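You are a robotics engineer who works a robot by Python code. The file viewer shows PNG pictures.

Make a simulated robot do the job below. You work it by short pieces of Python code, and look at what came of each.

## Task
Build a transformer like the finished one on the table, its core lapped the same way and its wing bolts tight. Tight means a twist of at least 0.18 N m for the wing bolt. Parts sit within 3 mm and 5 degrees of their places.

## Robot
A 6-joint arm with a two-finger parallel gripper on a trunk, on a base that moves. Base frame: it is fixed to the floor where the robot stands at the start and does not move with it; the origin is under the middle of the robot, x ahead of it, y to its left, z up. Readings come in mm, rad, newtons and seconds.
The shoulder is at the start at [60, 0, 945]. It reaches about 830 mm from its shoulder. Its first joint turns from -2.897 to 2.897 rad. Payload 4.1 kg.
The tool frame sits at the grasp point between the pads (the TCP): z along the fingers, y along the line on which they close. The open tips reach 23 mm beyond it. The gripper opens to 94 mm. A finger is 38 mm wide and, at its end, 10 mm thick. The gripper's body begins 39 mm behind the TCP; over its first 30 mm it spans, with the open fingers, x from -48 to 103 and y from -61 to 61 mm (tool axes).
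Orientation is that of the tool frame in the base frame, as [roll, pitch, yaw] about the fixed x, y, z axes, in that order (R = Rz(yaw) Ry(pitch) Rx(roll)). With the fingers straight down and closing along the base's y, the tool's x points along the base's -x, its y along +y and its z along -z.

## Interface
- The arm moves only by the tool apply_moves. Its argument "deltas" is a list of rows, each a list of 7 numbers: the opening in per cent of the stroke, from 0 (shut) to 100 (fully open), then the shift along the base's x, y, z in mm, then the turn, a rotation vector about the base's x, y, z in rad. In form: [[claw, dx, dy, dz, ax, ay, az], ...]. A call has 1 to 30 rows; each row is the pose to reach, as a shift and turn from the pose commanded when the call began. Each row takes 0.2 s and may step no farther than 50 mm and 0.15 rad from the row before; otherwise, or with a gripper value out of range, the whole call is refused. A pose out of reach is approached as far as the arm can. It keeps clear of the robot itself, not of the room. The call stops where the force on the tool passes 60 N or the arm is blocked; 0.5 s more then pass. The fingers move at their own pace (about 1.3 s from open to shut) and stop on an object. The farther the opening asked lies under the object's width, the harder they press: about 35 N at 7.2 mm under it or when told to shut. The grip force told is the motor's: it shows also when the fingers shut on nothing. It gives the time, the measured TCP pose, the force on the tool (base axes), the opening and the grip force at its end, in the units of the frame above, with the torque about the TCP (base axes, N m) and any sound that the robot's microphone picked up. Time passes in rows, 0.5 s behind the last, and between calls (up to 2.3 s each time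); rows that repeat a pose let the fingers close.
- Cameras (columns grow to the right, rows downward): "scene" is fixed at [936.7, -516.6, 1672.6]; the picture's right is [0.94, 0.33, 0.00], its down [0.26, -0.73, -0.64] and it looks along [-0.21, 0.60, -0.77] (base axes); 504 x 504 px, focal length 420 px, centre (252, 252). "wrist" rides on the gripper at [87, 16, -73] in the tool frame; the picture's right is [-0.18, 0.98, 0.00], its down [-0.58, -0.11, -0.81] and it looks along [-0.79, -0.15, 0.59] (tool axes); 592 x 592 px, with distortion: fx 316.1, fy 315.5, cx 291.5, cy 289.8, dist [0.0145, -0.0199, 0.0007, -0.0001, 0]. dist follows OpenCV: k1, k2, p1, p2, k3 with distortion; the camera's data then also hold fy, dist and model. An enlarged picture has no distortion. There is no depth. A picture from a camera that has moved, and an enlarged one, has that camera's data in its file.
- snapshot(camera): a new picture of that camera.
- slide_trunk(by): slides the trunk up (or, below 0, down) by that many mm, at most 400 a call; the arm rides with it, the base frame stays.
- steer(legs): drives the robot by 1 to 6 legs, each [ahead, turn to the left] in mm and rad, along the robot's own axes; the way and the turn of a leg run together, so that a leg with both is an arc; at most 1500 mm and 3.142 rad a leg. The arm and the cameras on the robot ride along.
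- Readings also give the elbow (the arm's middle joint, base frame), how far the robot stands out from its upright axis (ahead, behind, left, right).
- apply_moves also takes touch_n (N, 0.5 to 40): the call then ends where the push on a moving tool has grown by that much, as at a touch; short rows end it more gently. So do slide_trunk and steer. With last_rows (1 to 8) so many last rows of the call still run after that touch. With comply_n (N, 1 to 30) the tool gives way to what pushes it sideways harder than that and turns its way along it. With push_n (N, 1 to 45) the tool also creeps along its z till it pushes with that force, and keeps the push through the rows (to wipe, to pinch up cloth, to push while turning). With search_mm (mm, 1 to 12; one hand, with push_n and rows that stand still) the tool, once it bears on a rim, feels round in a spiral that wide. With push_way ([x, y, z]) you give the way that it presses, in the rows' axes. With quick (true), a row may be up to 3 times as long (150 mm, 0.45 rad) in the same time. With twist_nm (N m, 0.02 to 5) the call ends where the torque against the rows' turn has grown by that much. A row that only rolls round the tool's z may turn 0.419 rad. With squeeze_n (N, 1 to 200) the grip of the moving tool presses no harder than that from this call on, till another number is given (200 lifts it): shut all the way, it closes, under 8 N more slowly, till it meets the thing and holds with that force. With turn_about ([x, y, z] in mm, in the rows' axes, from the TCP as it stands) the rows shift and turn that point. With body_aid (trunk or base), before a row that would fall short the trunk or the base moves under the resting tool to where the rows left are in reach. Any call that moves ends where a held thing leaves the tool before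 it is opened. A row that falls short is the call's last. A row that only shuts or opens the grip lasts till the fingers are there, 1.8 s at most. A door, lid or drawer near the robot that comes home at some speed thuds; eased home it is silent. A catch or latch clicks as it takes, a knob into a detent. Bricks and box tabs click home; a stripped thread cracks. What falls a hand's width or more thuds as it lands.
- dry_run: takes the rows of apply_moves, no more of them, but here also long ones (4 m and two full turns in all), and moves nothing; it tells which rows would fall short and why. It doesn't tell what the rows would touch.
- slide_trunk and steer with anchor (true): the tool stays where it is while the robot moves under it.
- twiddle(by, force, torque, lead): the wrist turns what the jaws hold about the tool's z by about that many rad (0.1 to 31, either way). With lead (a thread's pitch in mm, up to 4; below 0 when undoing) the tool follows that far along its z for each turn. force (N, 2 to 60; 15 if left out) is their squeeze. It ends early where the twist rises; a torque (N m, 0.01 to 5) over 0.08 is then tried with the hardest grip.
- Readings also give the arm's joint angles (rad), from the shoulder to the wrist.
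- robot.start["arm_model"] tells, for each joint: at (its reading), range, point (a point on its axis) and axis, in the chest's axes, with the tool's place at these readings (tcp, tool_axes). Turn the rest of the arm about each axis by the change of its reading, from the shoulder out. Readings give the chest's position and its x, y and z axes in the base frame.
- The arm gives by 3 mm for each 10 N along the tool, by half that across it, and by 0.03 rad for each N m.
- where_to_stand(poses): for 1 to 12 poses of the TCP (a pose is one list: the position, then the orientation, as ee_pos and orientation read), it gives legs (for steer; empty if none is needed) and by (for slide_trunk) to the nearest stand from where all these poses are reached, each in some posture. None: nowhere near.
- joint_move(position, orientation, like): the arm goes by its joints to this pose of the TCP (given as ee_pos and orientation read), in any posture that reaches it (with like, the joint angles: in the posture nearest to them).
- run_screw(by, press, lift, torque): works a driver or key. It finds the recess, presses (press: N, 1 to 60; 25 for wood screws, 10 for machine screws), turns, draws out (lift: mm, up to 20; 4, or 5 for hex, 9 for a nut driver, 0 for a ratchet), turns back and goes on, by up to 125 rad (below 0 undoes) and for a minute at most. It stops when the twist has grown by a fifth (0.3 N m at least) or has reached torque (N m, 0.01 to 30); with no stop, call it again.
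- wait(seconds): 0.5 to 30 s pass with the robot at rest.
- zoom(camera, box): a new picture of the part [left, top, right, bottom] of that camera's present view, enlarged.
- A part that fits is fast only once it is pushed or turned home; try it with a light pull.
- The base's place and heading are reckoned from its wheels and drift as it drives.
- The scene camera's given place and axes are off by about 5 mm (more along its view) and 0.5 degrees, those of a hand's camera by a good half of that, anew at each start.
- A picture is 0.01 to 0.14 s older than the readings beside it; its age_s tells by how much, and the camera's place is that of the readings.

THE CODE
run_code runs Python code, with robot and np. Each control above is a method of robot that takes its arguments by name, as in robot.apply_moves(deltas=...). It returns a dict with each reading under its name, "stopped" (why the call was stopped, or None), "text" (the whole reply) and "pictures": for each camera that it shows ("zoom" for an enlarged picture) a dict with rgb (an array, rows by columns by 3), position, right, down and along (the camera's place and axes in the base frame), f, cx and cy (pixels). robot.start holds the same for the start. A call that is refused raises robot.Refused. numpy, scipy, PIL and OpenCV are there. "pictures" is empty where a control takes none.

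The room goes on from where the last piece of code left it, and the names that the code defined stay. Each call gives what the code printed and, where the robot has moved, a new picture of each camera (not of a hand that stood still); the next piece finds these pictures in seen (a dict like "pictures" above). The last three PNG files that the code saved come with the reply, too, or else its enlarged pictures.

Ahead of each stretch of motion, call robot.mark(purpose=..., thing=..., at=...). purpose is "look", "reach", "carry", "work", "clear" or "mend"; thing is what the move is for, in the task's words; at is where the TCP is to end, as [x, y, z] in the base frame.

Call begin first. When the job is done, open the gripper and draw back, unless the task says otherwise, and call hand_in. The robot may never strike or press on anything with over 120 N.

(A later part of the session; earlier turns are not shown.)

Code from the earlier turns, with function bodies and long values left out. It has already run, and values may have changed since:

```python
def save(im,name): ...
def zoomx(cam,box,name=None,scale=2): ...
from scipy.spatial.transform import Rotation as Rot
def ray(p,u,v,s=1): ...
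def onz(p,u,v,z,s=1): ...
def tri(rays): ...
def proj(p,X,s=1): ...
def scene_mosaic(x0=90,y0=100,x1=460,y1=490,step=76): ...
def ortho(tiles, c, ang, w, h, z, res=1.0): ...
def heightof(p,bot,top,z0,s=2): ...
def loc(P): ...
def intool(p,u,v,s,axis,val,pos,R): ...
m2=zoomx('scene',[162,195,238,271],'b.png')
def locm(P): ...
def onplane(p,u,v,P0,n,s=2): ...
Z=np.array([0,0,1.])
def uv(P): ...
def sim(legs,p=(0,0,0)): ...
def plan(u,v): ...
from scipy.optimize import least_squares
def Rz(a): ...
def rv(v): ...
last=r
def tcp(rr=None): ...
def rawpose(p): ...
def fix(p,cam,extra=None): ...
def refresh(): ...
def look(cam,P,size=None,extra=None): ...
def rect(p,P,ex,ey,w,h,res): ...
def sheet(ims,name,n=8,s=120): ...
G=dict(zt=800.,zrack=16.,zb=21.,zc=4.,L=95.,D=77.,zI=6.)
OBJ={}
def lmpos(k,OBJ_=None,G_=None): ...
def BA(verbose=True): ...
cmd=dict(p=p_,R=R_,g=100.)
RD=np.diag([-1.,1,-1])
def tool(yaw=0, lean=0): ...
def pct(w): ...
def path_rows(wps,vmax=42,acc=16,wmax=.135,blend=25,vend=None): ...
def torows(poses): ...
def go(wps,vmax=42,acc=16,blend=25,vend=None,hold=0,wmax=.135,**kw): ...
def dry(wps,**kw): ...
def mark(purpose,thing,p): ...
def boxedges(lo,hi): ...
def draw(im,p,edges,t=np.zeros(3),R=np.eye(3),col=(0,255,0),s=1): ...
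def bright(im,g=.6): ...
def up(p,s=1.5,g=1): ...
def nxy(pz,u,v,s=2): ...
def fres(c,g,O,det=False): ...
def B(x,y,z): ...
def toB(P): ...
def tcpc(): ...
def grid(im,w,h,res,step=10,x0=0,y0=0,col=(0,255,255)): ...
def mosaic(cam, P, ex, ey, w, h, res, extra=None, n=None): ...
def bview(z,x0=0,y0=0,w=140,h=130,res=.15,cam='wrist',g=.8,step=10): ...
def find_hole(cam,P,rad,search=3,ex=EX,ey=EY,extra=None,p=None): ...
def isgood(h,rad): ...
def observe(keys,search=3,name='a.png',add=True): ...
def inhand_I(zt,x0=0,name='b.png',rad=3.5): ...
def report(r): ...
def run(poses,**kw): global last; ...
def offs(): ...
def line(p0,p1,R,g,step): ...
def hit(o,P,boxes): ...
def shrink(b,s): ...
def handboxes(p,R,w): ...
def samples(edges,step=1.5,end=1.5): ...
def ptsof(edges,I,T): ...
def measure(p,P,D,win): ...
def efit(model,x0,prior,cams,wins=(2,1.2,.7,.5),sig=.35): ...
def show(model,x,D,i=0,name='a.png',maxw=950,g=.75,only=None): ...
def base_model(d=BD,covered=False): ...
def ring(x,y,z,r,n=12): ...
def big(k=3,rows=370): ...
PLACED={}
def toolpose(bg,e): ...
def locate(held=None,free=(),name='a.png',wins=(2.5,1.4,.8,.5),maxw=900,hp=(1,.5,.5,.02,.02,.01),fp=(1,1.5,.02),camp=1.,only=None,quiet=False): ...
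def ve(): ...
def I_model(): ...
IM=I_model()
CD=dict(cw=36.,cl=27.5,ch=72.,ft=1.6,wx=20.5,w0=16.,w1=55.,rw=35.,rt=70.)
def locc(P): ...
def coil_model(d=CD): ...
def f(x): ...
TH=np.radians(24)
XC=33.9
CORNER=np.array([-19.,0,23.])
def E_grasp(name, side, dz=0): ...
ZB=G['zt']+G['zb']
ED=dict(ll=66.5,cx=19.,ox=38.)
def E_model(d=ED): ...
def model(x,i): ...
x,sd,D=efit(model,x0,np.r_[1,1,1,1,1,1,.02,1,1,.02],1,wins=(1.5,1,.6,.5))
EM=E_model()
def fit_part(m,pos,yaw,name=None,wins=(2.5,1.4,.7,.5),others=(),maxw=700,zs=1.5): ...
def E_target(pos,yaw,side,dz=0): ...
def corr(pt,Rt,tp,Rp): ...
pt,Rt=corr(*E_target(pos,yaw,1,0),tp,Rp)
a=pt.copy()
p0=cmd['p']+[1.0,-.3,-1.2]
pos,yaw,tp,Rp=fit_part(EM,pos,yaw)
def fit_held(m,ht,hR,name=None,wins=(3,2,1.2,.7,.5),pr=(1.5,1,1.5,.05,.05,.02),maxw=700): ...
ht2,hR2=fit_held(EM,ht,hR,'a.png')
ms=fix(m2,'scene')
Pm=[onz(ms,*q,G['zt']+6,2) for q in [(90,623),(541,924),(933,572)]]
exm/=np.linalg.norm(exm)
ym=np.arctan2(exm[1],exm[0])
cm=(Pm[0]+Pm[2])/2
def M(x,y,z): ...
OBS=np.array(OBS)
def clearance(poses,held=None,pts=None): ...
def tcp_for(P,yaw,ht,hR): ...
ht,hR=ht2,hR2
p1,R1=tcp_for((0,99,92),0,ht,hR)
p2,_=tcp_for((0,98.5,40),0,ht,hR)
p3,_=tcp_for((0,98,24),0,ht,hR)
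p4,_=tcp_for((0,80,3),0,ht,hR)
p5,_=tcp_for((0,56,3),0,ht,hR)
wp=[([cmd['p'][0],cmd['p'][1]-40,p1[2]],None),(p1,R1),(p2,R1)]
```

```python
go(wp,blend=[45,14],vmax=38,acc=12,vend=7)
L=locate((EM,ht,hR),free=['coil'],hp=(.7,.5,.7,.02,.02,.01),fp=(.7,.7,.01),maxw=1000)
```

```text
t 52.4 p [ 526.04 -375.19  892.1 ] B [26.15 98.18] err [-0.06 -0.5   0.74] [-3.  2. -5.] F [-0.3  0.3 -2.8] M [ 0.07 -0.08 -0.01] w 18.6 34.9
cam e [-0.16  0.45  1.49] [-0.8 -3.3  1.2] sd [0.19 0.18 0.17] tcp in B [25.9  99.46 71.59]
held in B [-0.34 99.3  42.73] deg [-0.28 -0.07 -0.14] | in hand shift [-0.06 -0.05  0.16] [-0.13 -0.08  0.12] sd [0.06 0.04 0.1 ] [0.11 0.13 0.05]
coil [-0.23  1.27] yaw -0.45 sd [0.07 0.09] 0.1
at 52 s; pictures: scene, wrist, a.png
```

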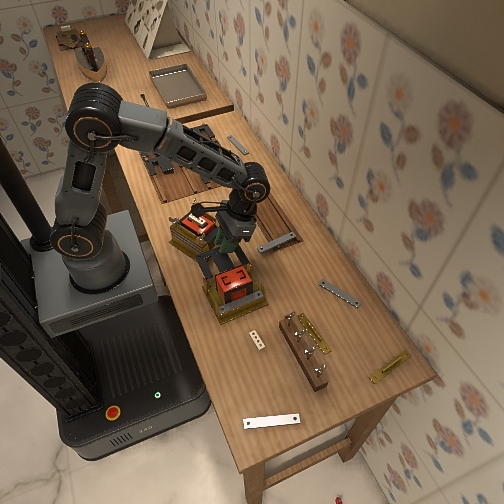

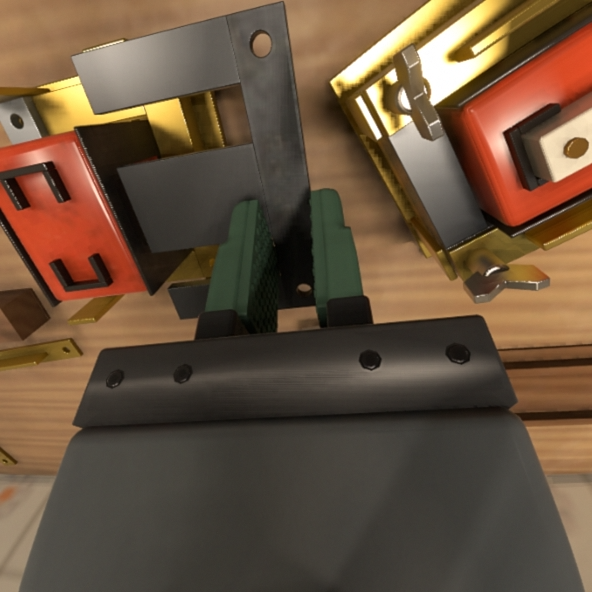

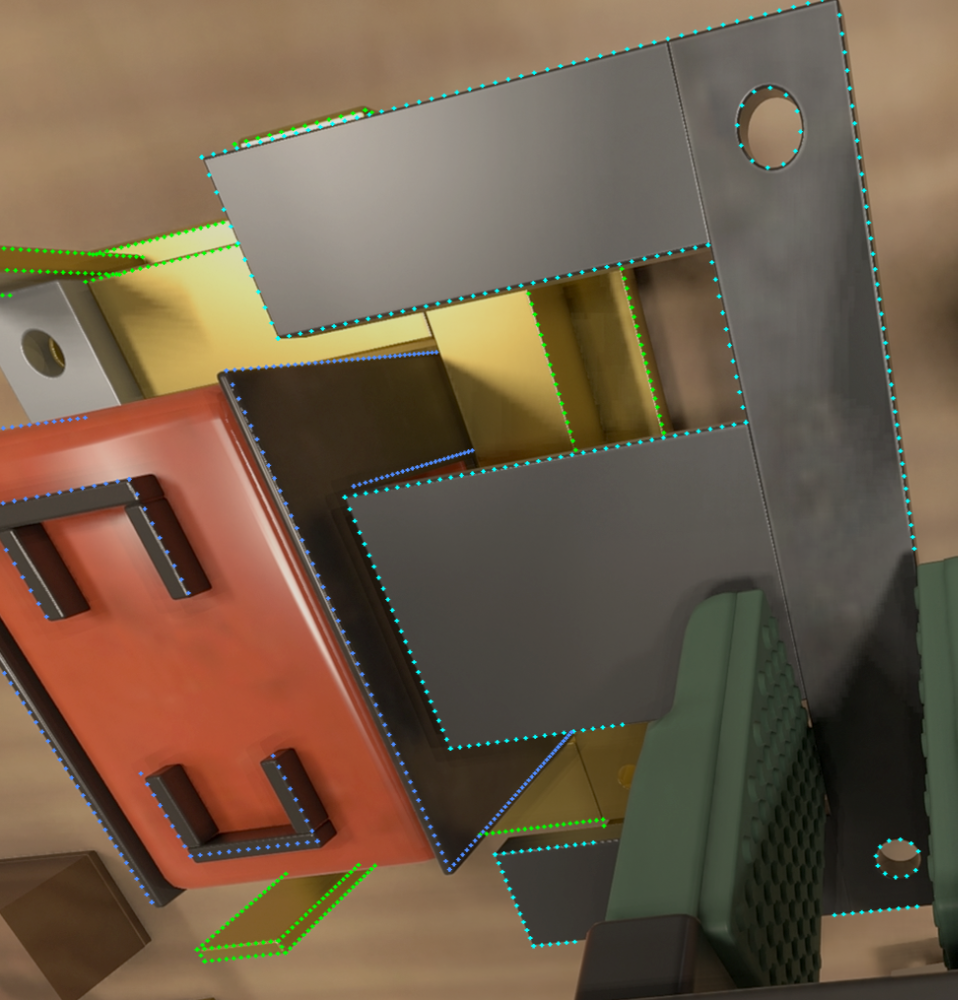

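```python
Rb=Rz(OBJ['B'][2])
im=bright(mosaic('scene',B(0,-27.2,ZB+22),Rb[:,0],Z,130,80,.13),.6);save(grid(im,130,80,.13,10,0,22),'a.png')
im=bright(mosaic('wrist',B(-15,27.8,ZB+25),Rb[:,0],Z,50,70,.12,ve()),.5);save(grid(im,50,70,.12,5,-15,25),'b.png')
```

```text
at 52 s; pictures: a.png, b.png
```

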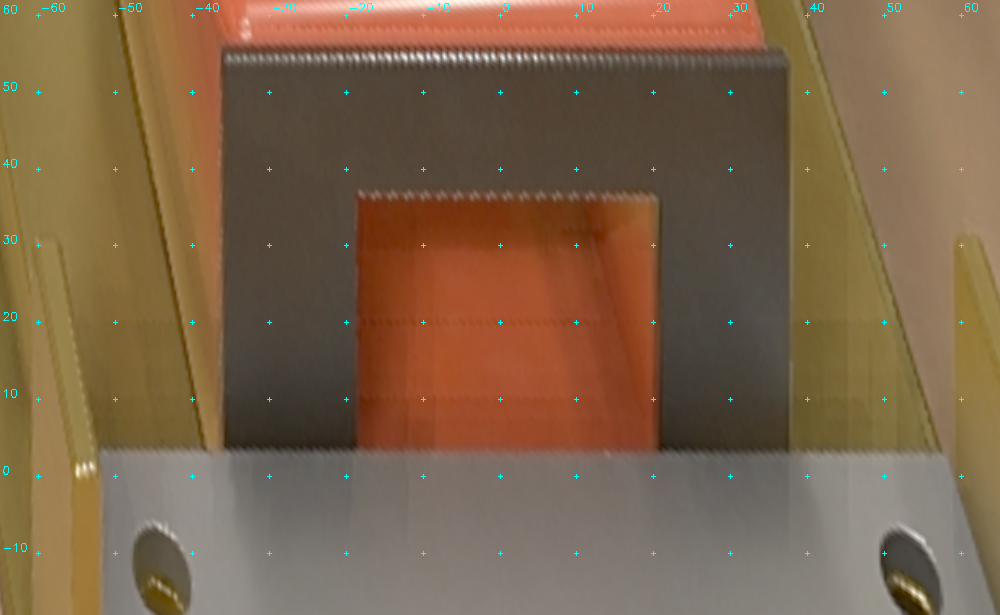

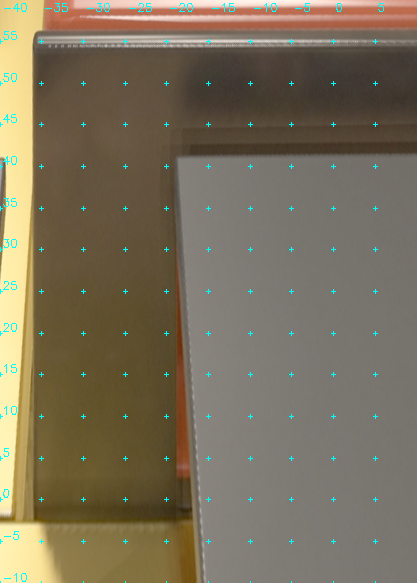

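```python
CD.update(cw=36.8,cl=27.6,ch=72.2,wx=19.65,w0=16,w1=54.6,rw=35,rt=70.5);CM=coil_model();PLACED['coil']=(CM,.7,.9,-17.,-.006)
def aim(L,P,yaw=0):
    """command that brings the held part to P (base frame, z from the ledge), level"""
    Rw=Rz(OBJ['B'][2]+yaw)@L['hR'].T;pw=B(P[0],P[1],ZB+P[2])-Rw@L['ht']
    return L['c0']+(pw-L['p']),Rw@L['R'].T@L['R0']
_loc=locate
def locate(*a,**k):
    L=_loc(*a,**k);L['c0']=cmd['p'].copy();L['R0']=cmd['R'].copy();return L
L['c0']=cmd['p'].copy();L['R0']=cmd['R'].copy()
a,Rn=aim(L,(.3,98,38.5));b,_=aim(L,(.3,97.5,20))
r=run([(a,Rn,0.)]+line(a,b,Rn,0.,4),touch_n=3)
L=locate((EM,L['ht'],L['hR']),free=['coil'],hp=(.3,.3,.3,.005,.005,.005),fp=(.7,.7,.01),maxw=900)
```

```text
t 53.6 p [ 527.35 -376.28  884.3 ] B [27.4  97.02] err [ 0.51 -0.18  0.01] [-5. -2.  1.] F [-1.3 -0.1 -3.2] M [ 0.07 -0.06  0.  ] w 18.6 35.2
    ['stopped in row 4: the force on the tool changed by as much as was asked; the commanded pose now lies on the ro']
cam e [0.3  1.01 1.16] [-0.3 -0.7 -1.4] sd [0.17 0.17 0.16] tcp in B [27.46 98.01 64.2 ]
held in B [ 1.48 97.83 34.63] deg [-0.61 -1.58  0.07] | in hand shift [-0.49  0.1   0.53] [-0.39 -1.45 -0.1 ] sd [0.06 0.04 0.11] [0.12 0.17 0.05]
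coil [0.87 0.55] yaw -0.49 sd [0.06 0.09] 0.1
at 54 s; pictures: scene, wrist, a.png
```

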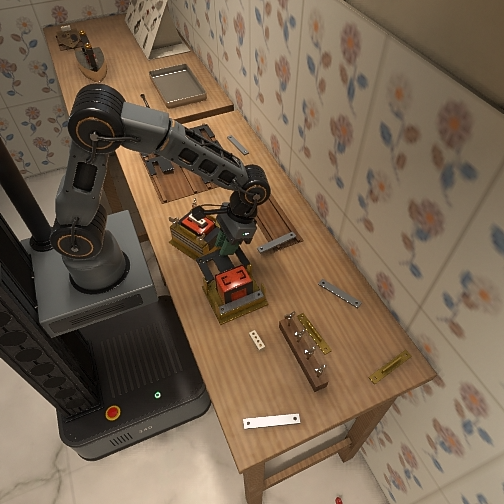

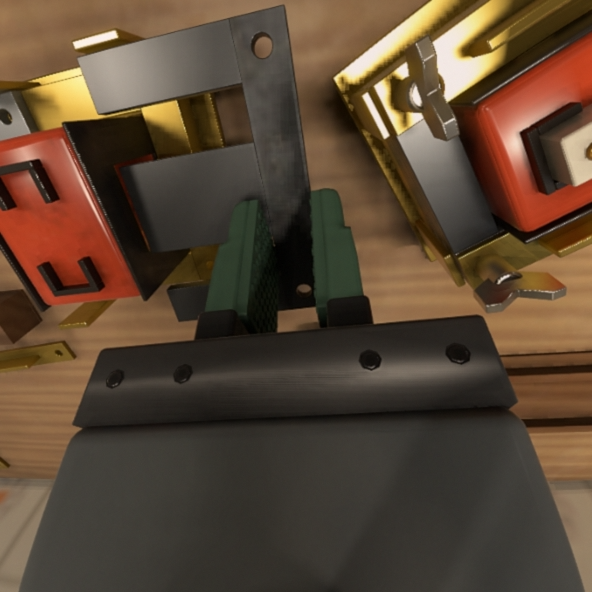

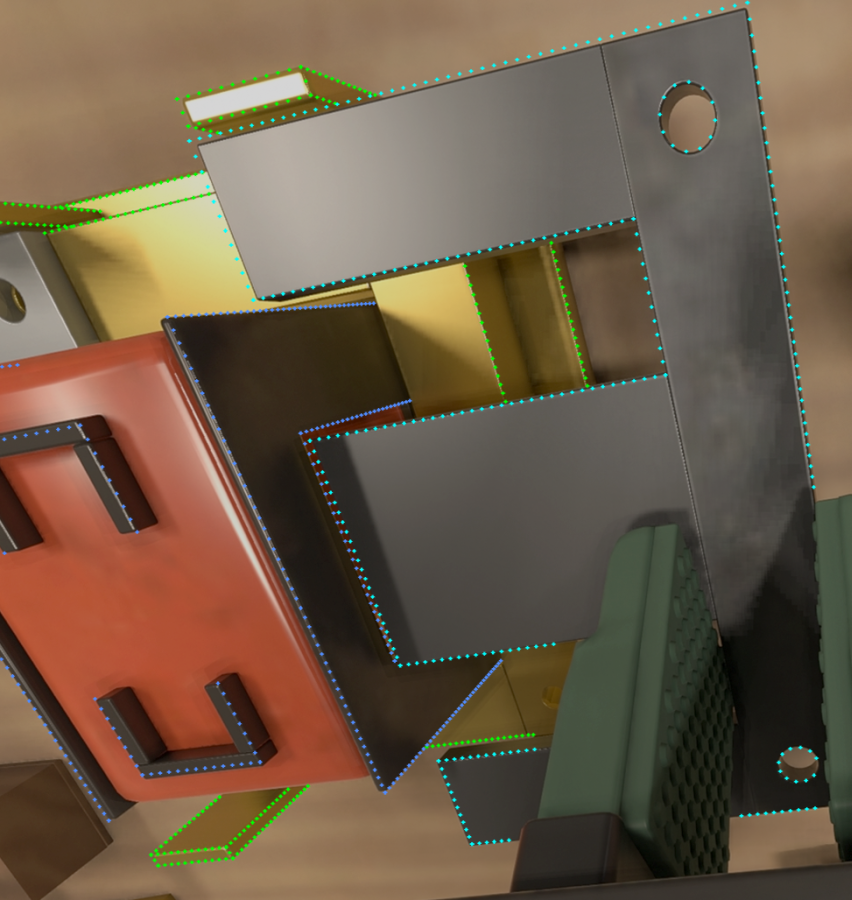

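```python
L=locate((EM,L['ht'],L['hR']),free=['coil'],hp=(1.5,.5,1.5,.05,.05,.02),fp=(.7,.7,.01),maxw=700,wins=(3,2,1.2,.7,.5))
print('cmd in B',toB(cmd['p'])-[0,0,ZB])
print('corner in E',L['hR'].T@(CORNER-L['ht']))
```

```text
cam e [0.17 0.99 1.2 ] [-0.3 -0.8 -0.9] sd [0.17 0.18 0.16] tcp in B [27.35 98.03 64.24]
held in B [ 1.28 97.6  33.78] deg [-1.04 -3.    0.33] | in hand shift [-0.27 -0.22  0.85] [-0.42 -1.42  0.21] sd [0.06 0.04 0.1 ] [0.11 0.14 0.05]
coil [0.75 0.53] yaw -0.63 sd [0.08 0.09] 0.13
cmd in B [26.9  97.23 61.62]
corner in E [34.16  0.15 -0.05]
at 54 s; pictures: a.png
```

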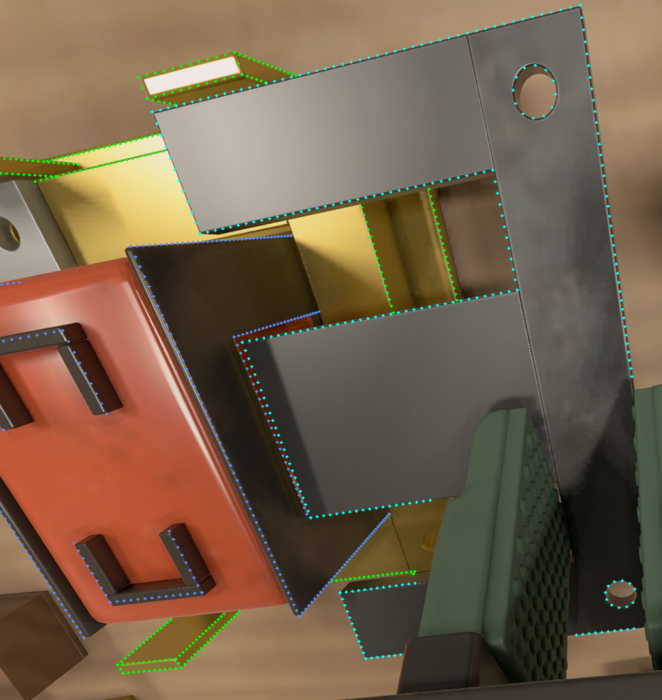

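```python
mark('mend','E lamination',aim(L,(.3,97.5,20))[0])
Rb=Rz(OBJ['B'][2]);p0=cmd['p'].copy();R0=cmd['R'].copy()
a=p0+Rb@[-1.4,0,0];b=a+[0,0,-6];c_,Rn=aim(L,(0,97.5,20))
rows=[(a,R0,0.),(a+[0,0,-3],R0,0.),(b,R0,0.)]
dr=Rot.from_matrix(Rn@R0.T).as_rotvec()
rows+=[(b+(c_-b)*t,rv(dr*t)@R0,0.) for t in(.25,.5,.75,1)]
r=run(rows,touch_n=3)
L=locate((EM,L['ht'],L['hR']),free=['coil'],hp=(1,.5,1,.03,.03,.01),fp=(.5,.5,.01),maxw=700)
print('cmd in B',toB(cmd['p'])-[0,0,ZB])
```

```text
t 55.5 p [ 528.16 -377.45  870.6 ] B [28.15 95.8 ] err [ 1.01 -0.59  1.49] [-5.  2.  1.] F [ 0.5 -0.1 -3.3] M [ 0.06 -0.07  0.03] w 18.6 34.4
cam e [-0.73  0.76  1.62] [ 1.3 -2.7 -1.9] sd [0.16 0.16 0.13] tcp in B [27.29 97.04 49.12]
held in B [-0.35 97.4  20.09] deg [ 0.16  0.03 -0.08] | in hand shift [-0.   -0.01 -0.  ] [-0.01 -0.   -0.01] sd [0.06 0.04 0.1 ] [0.11 0.13 0.05]
coil [0.88 0.39] yaw -0.34 sd [0.08 0.09] 0.15
cmd in B [27.18 96.44 46.44]
at 56 s; pictures: scene, wrist, a.png
```

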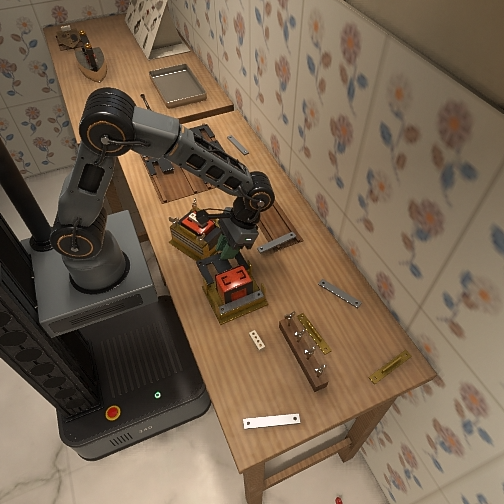

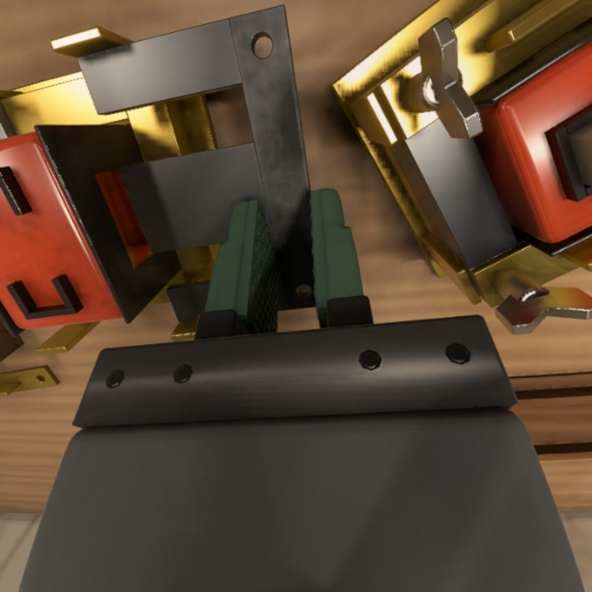

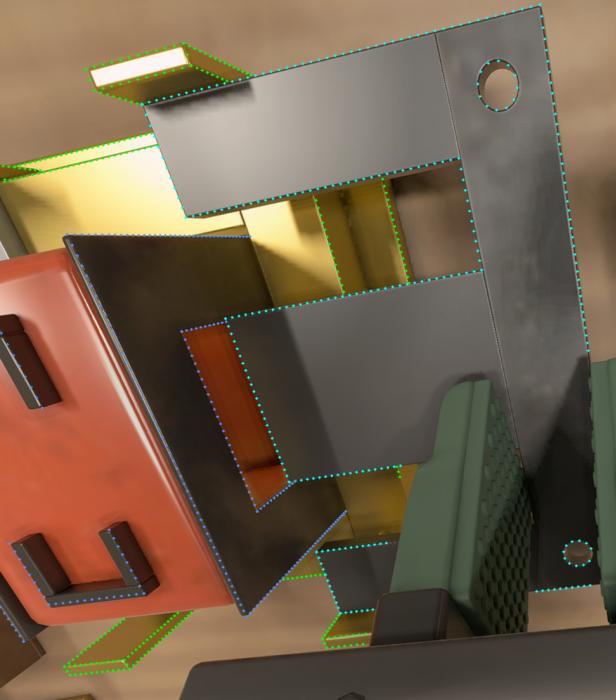

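```python
mark('carry','E lamination',aim(L,(0,56,0))[0])
a,_=aim(L,(.7,96.5,11));Rn=cmd['R']
r=run(line(cmd['p'],a,Rn,0.,3.2),touch_n=3)
L=locate((EM,L['ht'],L['hR']),free=['coil'],hp=(1,.5,1,.03,.03,.01),fp=(.5,.5,.01),name=None)
im=bright(mosaic('wrist',B(0,30,ZB+L['P'][2]+6),Rb[:,0],Rb[:,1],60,24,.07,ve()),.5);save(grid(im,60,24,.07,5,0,30),'a.png')
```

```text
t 56.5 p [ 527.97 -377.96  862.8 ] B [27.93 95.31] err [-0.26 -0.36  2.76] [-5.  2.  1.] F [ 0.2 -0.6 -2.9] M [ 0.06 -0.05  0.02] w 18.6 35.0
cam e [-0.31  0.54  1.29] [-0.2 -0.8 -1.2] sd [0.18 0.16 0.15] tcp in B [28.32 96.59 40.11]
held in B [ 0.64 96.91 11.08] deg [ 0.11  0.13 -0.05] | in hand shift [-0.04  0.    0.04] [-0.   -0.03 -0.02] sd [0.06 0.04 0.1 ] [0.11 0.13 0.05]
coil [1.13 0.22] yaw 0.33 sd [0.08 0.09] 0.17
at 56 s; pictures: scene, wrist, a.png
```

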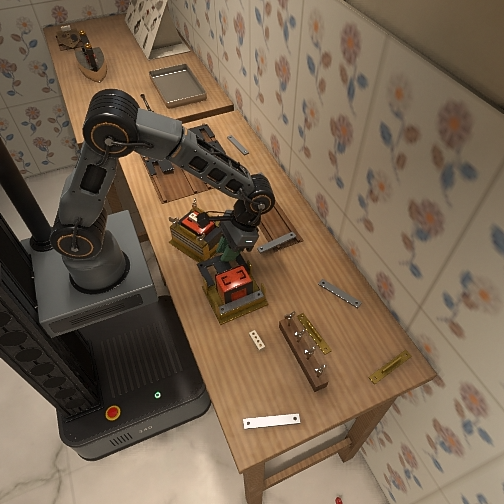

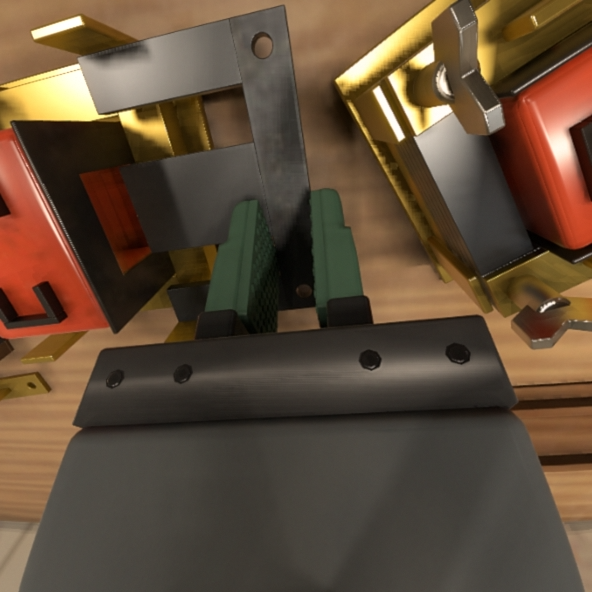

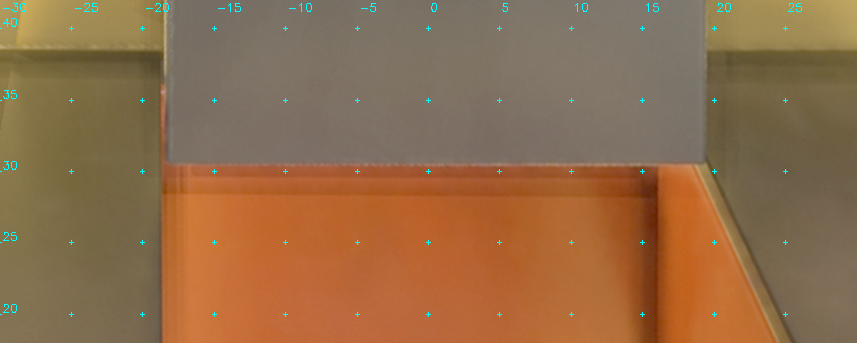

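```python
def aimp(L,P): return L['c0']+Rz(OBJ['B'][2])@(np.array(P)-L['P'])
Rn=cmd['R'];a=aimp(L,(.9,92,8.5));b=aimp(L,(.7,80,3.5));c_=aimp(L,(.3,56.2,2))
r=run(line(cmd['p'],a,Rn,0.,2)+line(a,b,Rn,0.,5)+line(b,c_,Rn,0.,5),touch_n=4)
L=locate((EM,L['ht'],L['hR']),free=['coil'],hp=(1,.5,1,.03,.03,.01),fp=(.5,.5,.005),maxw=700)
```

```text
t 59.6 p [ 530.95 -418.75  851.2 ] B [28.85 54.42] err [ 1.   -0.48  0.24] [-4. -1. -1.] F [-0.4  0.4 -2.9] M [ 0.09 -0.03 -0.04] w 18.6 34.3
    ['stopped in row 11: the force on the tool changed by as much as was asked; the commanded pose now lies on the r']
cam e [ 0.38  0.34 -0.47] [-0.7  0.9  2. ] sd [0.22 0.17 0.14] tcp in B [28.05 54.89 30.35]
held in B [ 0.2  55.09  1.14] deg [-0.44 -0.49  0.14] | in hand shift [ 0.05 -0.03  0.24] [-0.48 -0.65  0.08] sd [0.06 0.06 0.14] [0.28 0.26 0.06]
coil [1.09 0.39] yaw 0.28 sd [0.1  0.11] 0.12
at 60 s; pictures: scene, wrist, a.png
```

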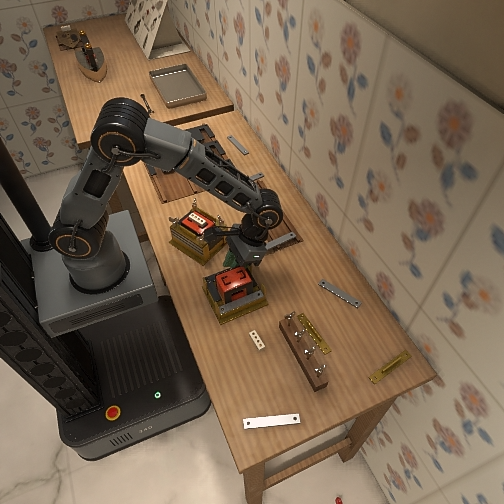

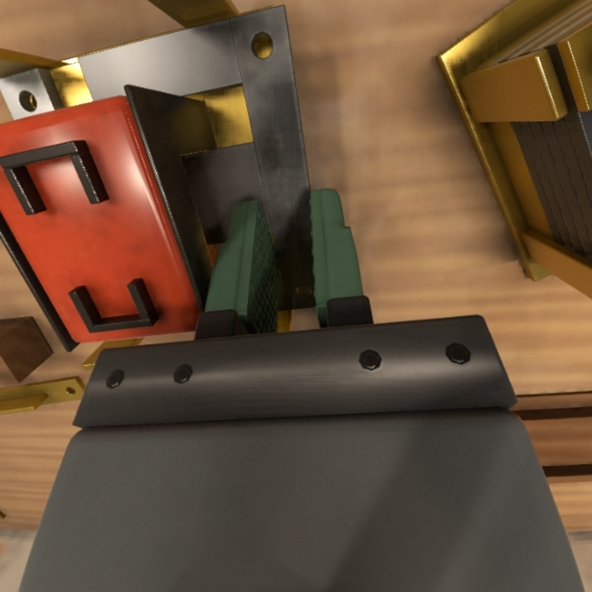

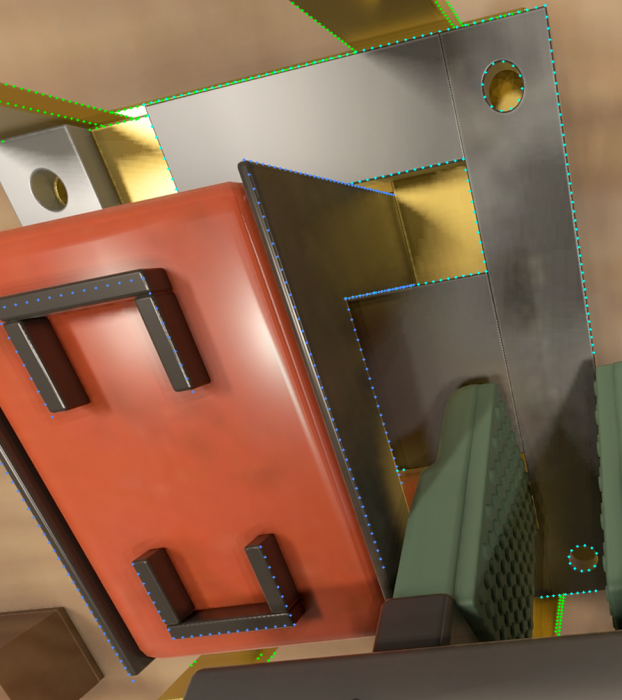

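```python
PLACED['E1']=(EM,L['P'][0],L['P'][1],0,0.)
mark('clear','E lamination',cmd['p']+[0,0,70])
p0=cmd['p']+[0,0,-1.];run([(p0,cmd['R'],0.),(p0,cmd['R'],pct(23))])
def I_pos(k):
    P=(lmpos(k+'0')+lmpos(k+'1'))/2;P[2]-=6;return P,OBJ[k][2]
def I_target(pos,yaw,dz=0): return pos+[0,0,23.2+dz],tool(yaw)
pos,yaw=I_pos('Id');print(pos,yaw)
pt,Rt=I_target(pos,yaw,26)
wp=[(p0+[0,2,62],None,pct(23)),(pt+[-25,-5,52],Rt,pct(30)),(pt,Rt,pct(30))]
print(clearance(path_rows(wp,blend=[14,25])))
mark('reach','I lamination',I_target(pos,yaw)[0])
go(wp,blend=[14,25],vend=9,acc=12)
observe(['Id0','Id1','Ic0','Ic1','Ie0','Ie1'],4,None)
pos,yaw,tp,Rp=fit_part(IM,pos,yaw,'a.png',maxw=500)
```

```text
t 60.6 p [ 531.24 -419.03  851.2 ] B [29.12 54.13] err [ 1.29 -0.76  1.24] [-8. -1.  1.] F [0.4 0.  3. ] M [-0.01 -0.    0.  ] w 22.6 0.1
[ 669.28 -368.4   811.65] 0.12700669278938775
(np.float64(39.1), 'cam', 8)
t 63.3 p [ 669.35 -369.98  861.9 ] B [169.54  96.14] err [ 0.07 -1.58  1.05] [-2.  1. -0.] F [ 0.5 -0.2  0.4] M [0.02 0.01 0.01] w 29.6 0.0
Id0 [-0.08  0.1 ] Id1 [-0.05  0.28] Ic1 [ 0.15 -0.  ] 
part shift [-0.09  0.23  0.05] [ 0.12 -0.    0.01] sd [0.13 0.04 0.2 ]
at 63 s; pictures: scene, wrist, a.png
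```

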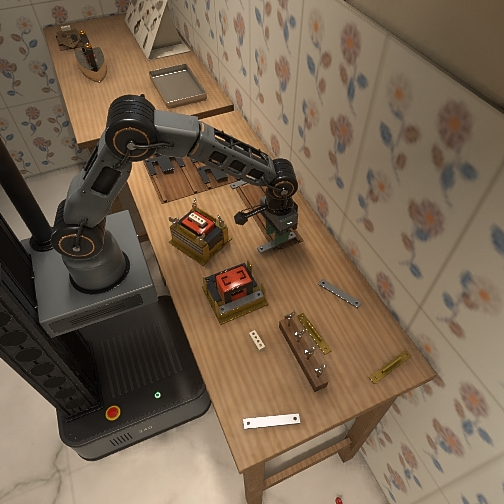

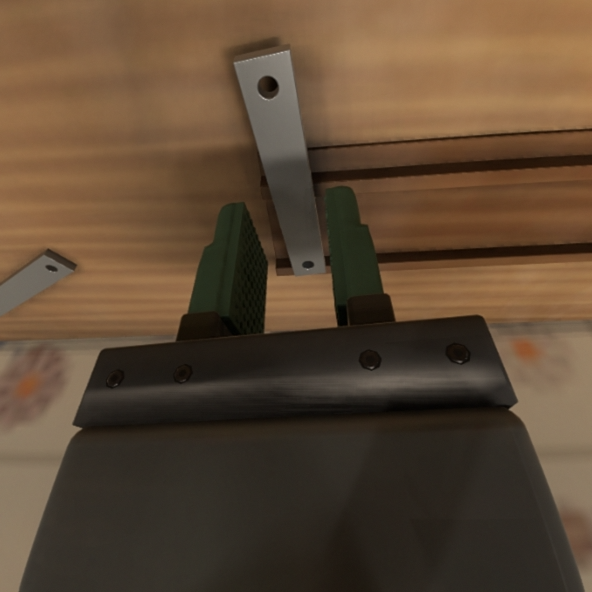

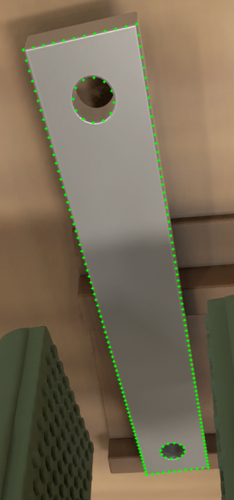

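```python
def pick_I(pos,yaw,tp,Rp,dz=.3,dx=0):
    pt,Rt=corr(*I_target(pos+Rz(yaw)@[dx,0,0],yaw,dz),tp,Rp)
    a=pt+[0,0,12];go([(a,Rt,pct(29)),(pt,Rt)],vend=6,vmax=20)
    pos2,yaw2,tp,Rp=fit_part(IM,pos,yaw,'b.png',maxw=300)
    ht=Rp.T@(pos2-tp);print('part in tool',ht)
    if abs(ht[1])>3 or abs(ht[0]-dx)>4 or abs(last['contact_force'][2])>6: print('NOT GRIPPED');return None
    run([(cmd['p'],cmd['R'],pct(12))]);ht[1]=0
    assert 17<last['width']<20.5
    return ht,RD.copy()
hh=pick_I(pos,yaw,tp,Rp)
if hh:
    ht,hR=hh
    mark('carry','I lamination',tcp_for((0,55.1,6),0,ht,hR)[0])
    p1,R1=tcp_for((0,62,66),0,ht,hR);p2,_=tcp_for((0,60,12),0,ht,hR)
    wp=[(cmd['p']+[0,0,p1[2]-cmd['p'][2]],None),(p1,R1),(p2,R1)]
    print(clearance(path_rows(wp,blend=[35,14]),(IM,ht,hR)))
    go(wp,blend=[35,14],acc=12,vend=7)
    L=locate((IM,ht,hR),free=['E1'],hp=(.5,.3,.4,.01,.01,.01),fp=(.7,1,.01),maxw=800)
```

```text
t 64.4 p [ 669.86 -368.26  834.2 ] B [170.13  97.83] err [0.16 0.11 0.41] [-4.  2. -3.] F [ 0.2 -0.4  0.4] M [ 0.01 -0.04  0.01] w 29.7 0.0
part shift [ 0.56 -0.21 -1.24] [0.   0.   0.02] sd [0.14 0.04 0.18]
part in tool [ 0.45 -0.07 24.64]
t 65.2 p [ 669.79 -368.19  834.2 ] B [170.07  97.9 ] err [0.08 0.18 0.41] [-4.  2. -3.] F [-1.2 -0.1  0.6] M [-0.    0.04  0.01] w 18.8 27.4
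    ['mean force: [0.47, 0.16, 0.19]']
(np.float64(21.4), 'body', 9)
t 67.9 p [ 502.82 -415.25  860.8 ] B [ 0.93 59.34] err [ 0.52 -0.64  1.48] [-0. -3.  1.] F [-0.   0.4 -0.9] M [-0.    0.01  0.01] w 18.1 27.2
cam e [-0.5   0.84  1.83] [ 0.3 -0.5 -0.4] sd [0.1  0.15 0.15] tcp in B [-0.22 59.73 39.14]
held in B [-0.36 59.52 14.73] deg [ 0.15 -0.38  0.31] | in hand shift [-0.28 -0.2  -0.23] [ 0.16 -0.3   0.24] sd [0.18 0.08 0.24] [0.5  0.16 0.06]
E1 [ 0.31 55.27] yaw 0.1 sd [0.1  0.12] 0.12
at 68 s; pictures: scene, wrist, b.png, a.png
```

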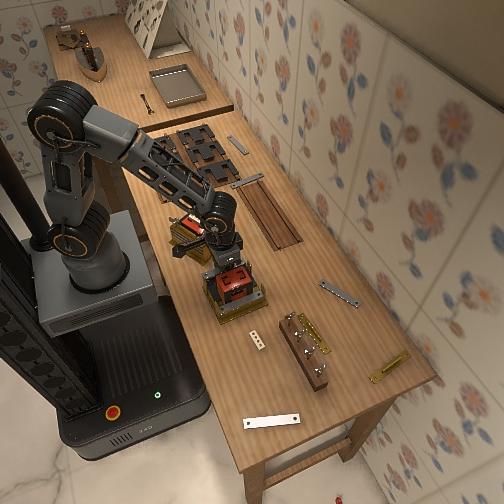

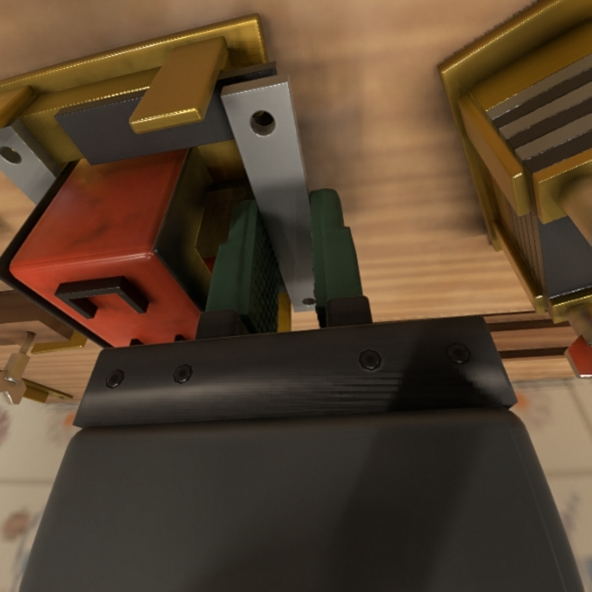

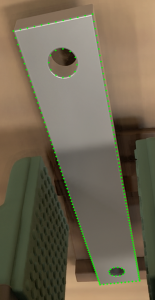

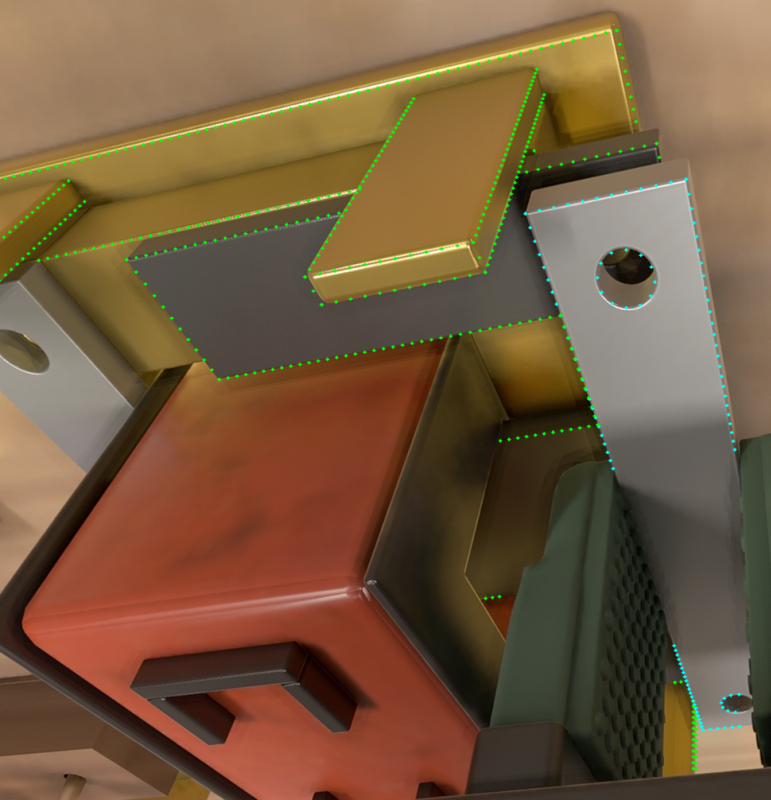

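```python
Rb=Rz(OBJ['B'][2]);a,Rn=aim(L,(.15,55.2,7.5));b,_=aim(L,(.15,55.2,6.2))
r=run(line(cmd['p'],a,Rn,cmd['g'],3)+[(b,Rn,cmd['g'])],touch_n=3)
L=locate((IM,L['ht'],L['hR']),free=['E1'],hp=(.3,.2,.3,.005,.005,.005),fp=(.5,.5,.01),name=None)
```

```text
t 69.5 p [ 502.45 -419.3   852.4 ] B [ 0.36 55.32] err [-0.73 -0.52  0.22] [ 0. -1. -1.] F [ 0.2 -0.9  0.3] M [ 0.03 -0.08 -0.04] w 18.1 27.2
    ['stopped in row 4: the force on the tool changed by as much as was asked; the commanded pose now lies on the ro']
cam e [-0.29  1.1  -0.45] [-0.3  0.9 -0.7] sd [0.09 0.14 0.14] tcp in B [ 0.68 55.43 30.26]
held in B [ 0.29 55.09  5.83] deg [-0.07  0.17 -0.14] | in hand shift [-0.   -0.02  0.02] [ 0.03 -0.04  0.03] sd [0.14 0.06 0.18] [0.27 0.12 0.06]
E1 [ 0.31 55.04] yaw 0.27 sd [0.1  0.13] 0.13
at 70 s; pictures: scene, wrist, 460_zoom.png, 461_zoom.png, 462_zoom.png
```

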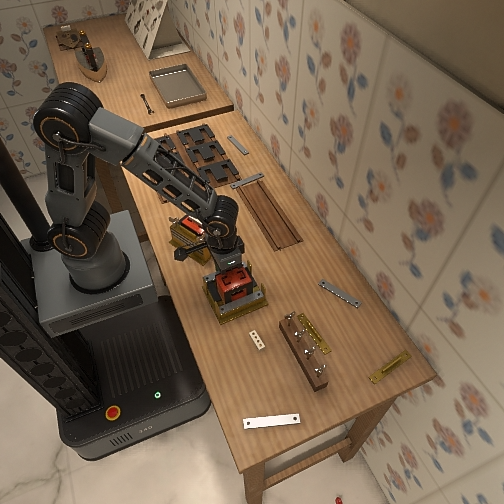

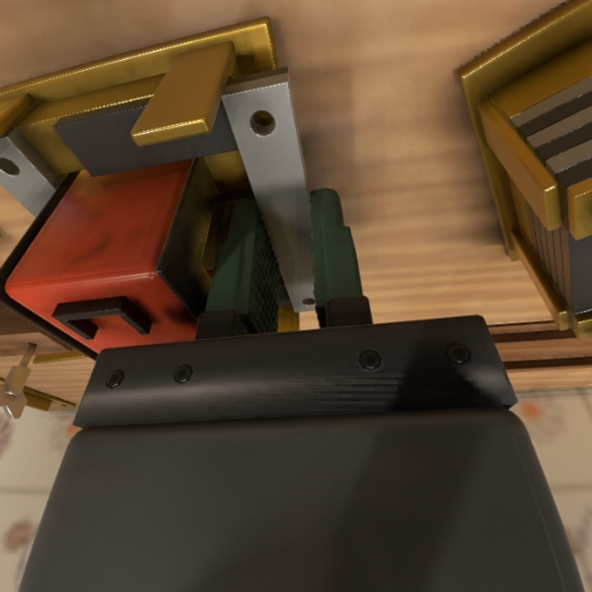

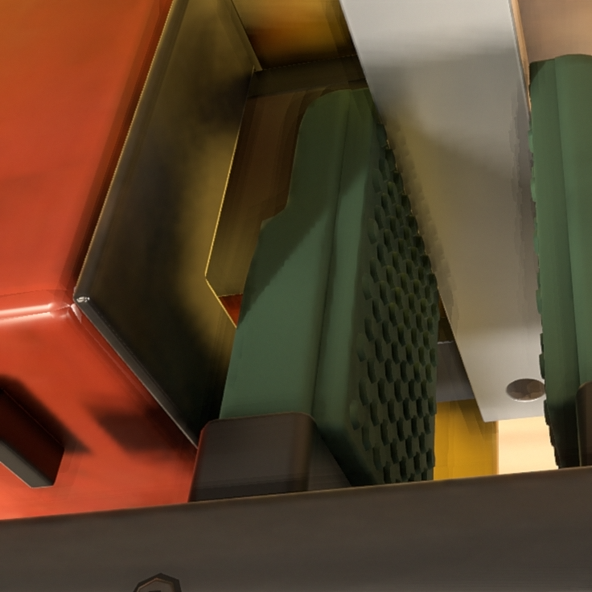

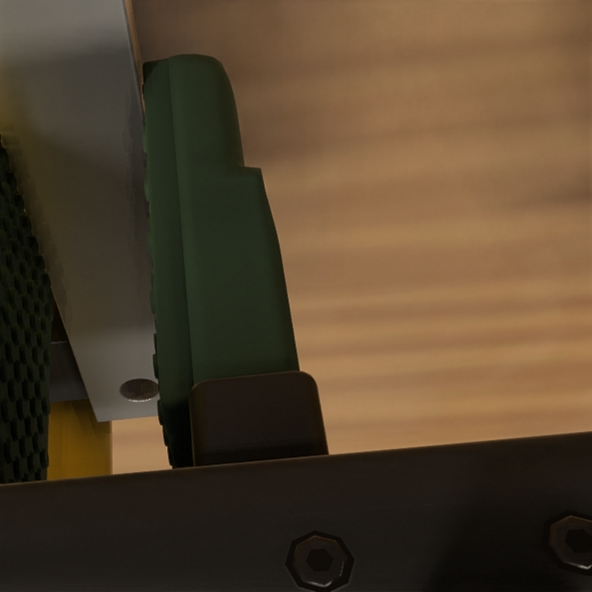

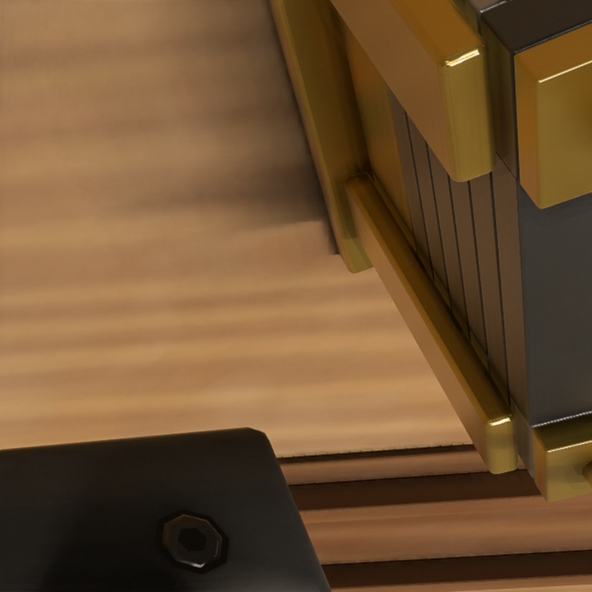

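```python
PLACED['I2']=(IM,L['P'][0],L['P'][1],6,0.)
def tcmd(L,P): return L['c0']+Rz(OBJ['B'][2])@(np.array(P,float)-(toB(L['p'])-[0,0,ZB]))
mark('work','E and I laminations',tcmd(L,(10,58,24.5)))
p0=cmd['p'].copy();Rn=cmd['R']
run([(p0,Rn,pct(22.5))])
a=tcmd(L,(10,78.5,41));print(clearance([(a,Rn,0),(tcmd(L,(10,78.5,24.5)),Rn,0)]))
run([(p0+[0,0,4],Rn,pct(22.5)),(p0+[0,0,11],Rn,pct(22.5)),(p0+(a-p0)*.3+[0,0,8],Rn,0.),(p0+(a-p0)*.7+[0,0,4],Rn,0.),(a,Rn,0.)])
assert last['width']<4
b=tcmd(L,(10,78.5,28));c_=tcmd(L,(10,76,24.5));d_=tcmd(L,(10,60,24.5))
r=run(line(a,b,Rn,0.,5)+[(c_,Rn,0.)]+line(c_,d_,Rn,0.,4),touch_n=10)
for k in('E1','I2'): m=PLACED[k];PLACED[k]=(m[0],m[1],40.5,m[3],m[4])
L=locate(free=['E1','I2'],maxw=900)
```

```text
t 70.2 p [ 502.38 -419.23  852.4 ] B [ 0.29 55.39] err [-0.8  -0.46  0.22] [ 0. -1. -1.] F [0.1 0.2 0.2] M [-0.02  0.02  0.01] w 22.2 0.1
    ['mean force: [0.13, -0.32, 0.28]']
(np.float64(7.6), 'body', 1)
t 71.7 p [ 510.48 -395.7   862.2 ] B [ 9.58 78.48] err [-0.84 -0.44 -0.73] [-1. -1. -1.] F [-0.1 -1.   0.3] M [ 0.01 -0.01 -0.02] w 0.0 25.6
t 73.9 p [ 513.1 -413.8  847.6] B [11.28 60.27] err [ 0.84 -0.06  1.17] [ 0. -1. -1.] F [ 0.8  0.8 -0.3] M [ 0.01 -0.01  0.  ] w 0.0 25.6
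cam e [0.   1.25 0.02] [ 0.5 -2.2  1.4] sd [0.09 0.15 0.16] tcp in B [10.67 61.23 24.8 ]
E1 [ 0.42 41.78] yaw -0.24 sd [0.14 0.27] 0.21
I2 [-0.27 42.17] yaw -0.18 sd [0.07 0.13] 0.15
at 74 s; pictures: scene, wrist, a.png
```

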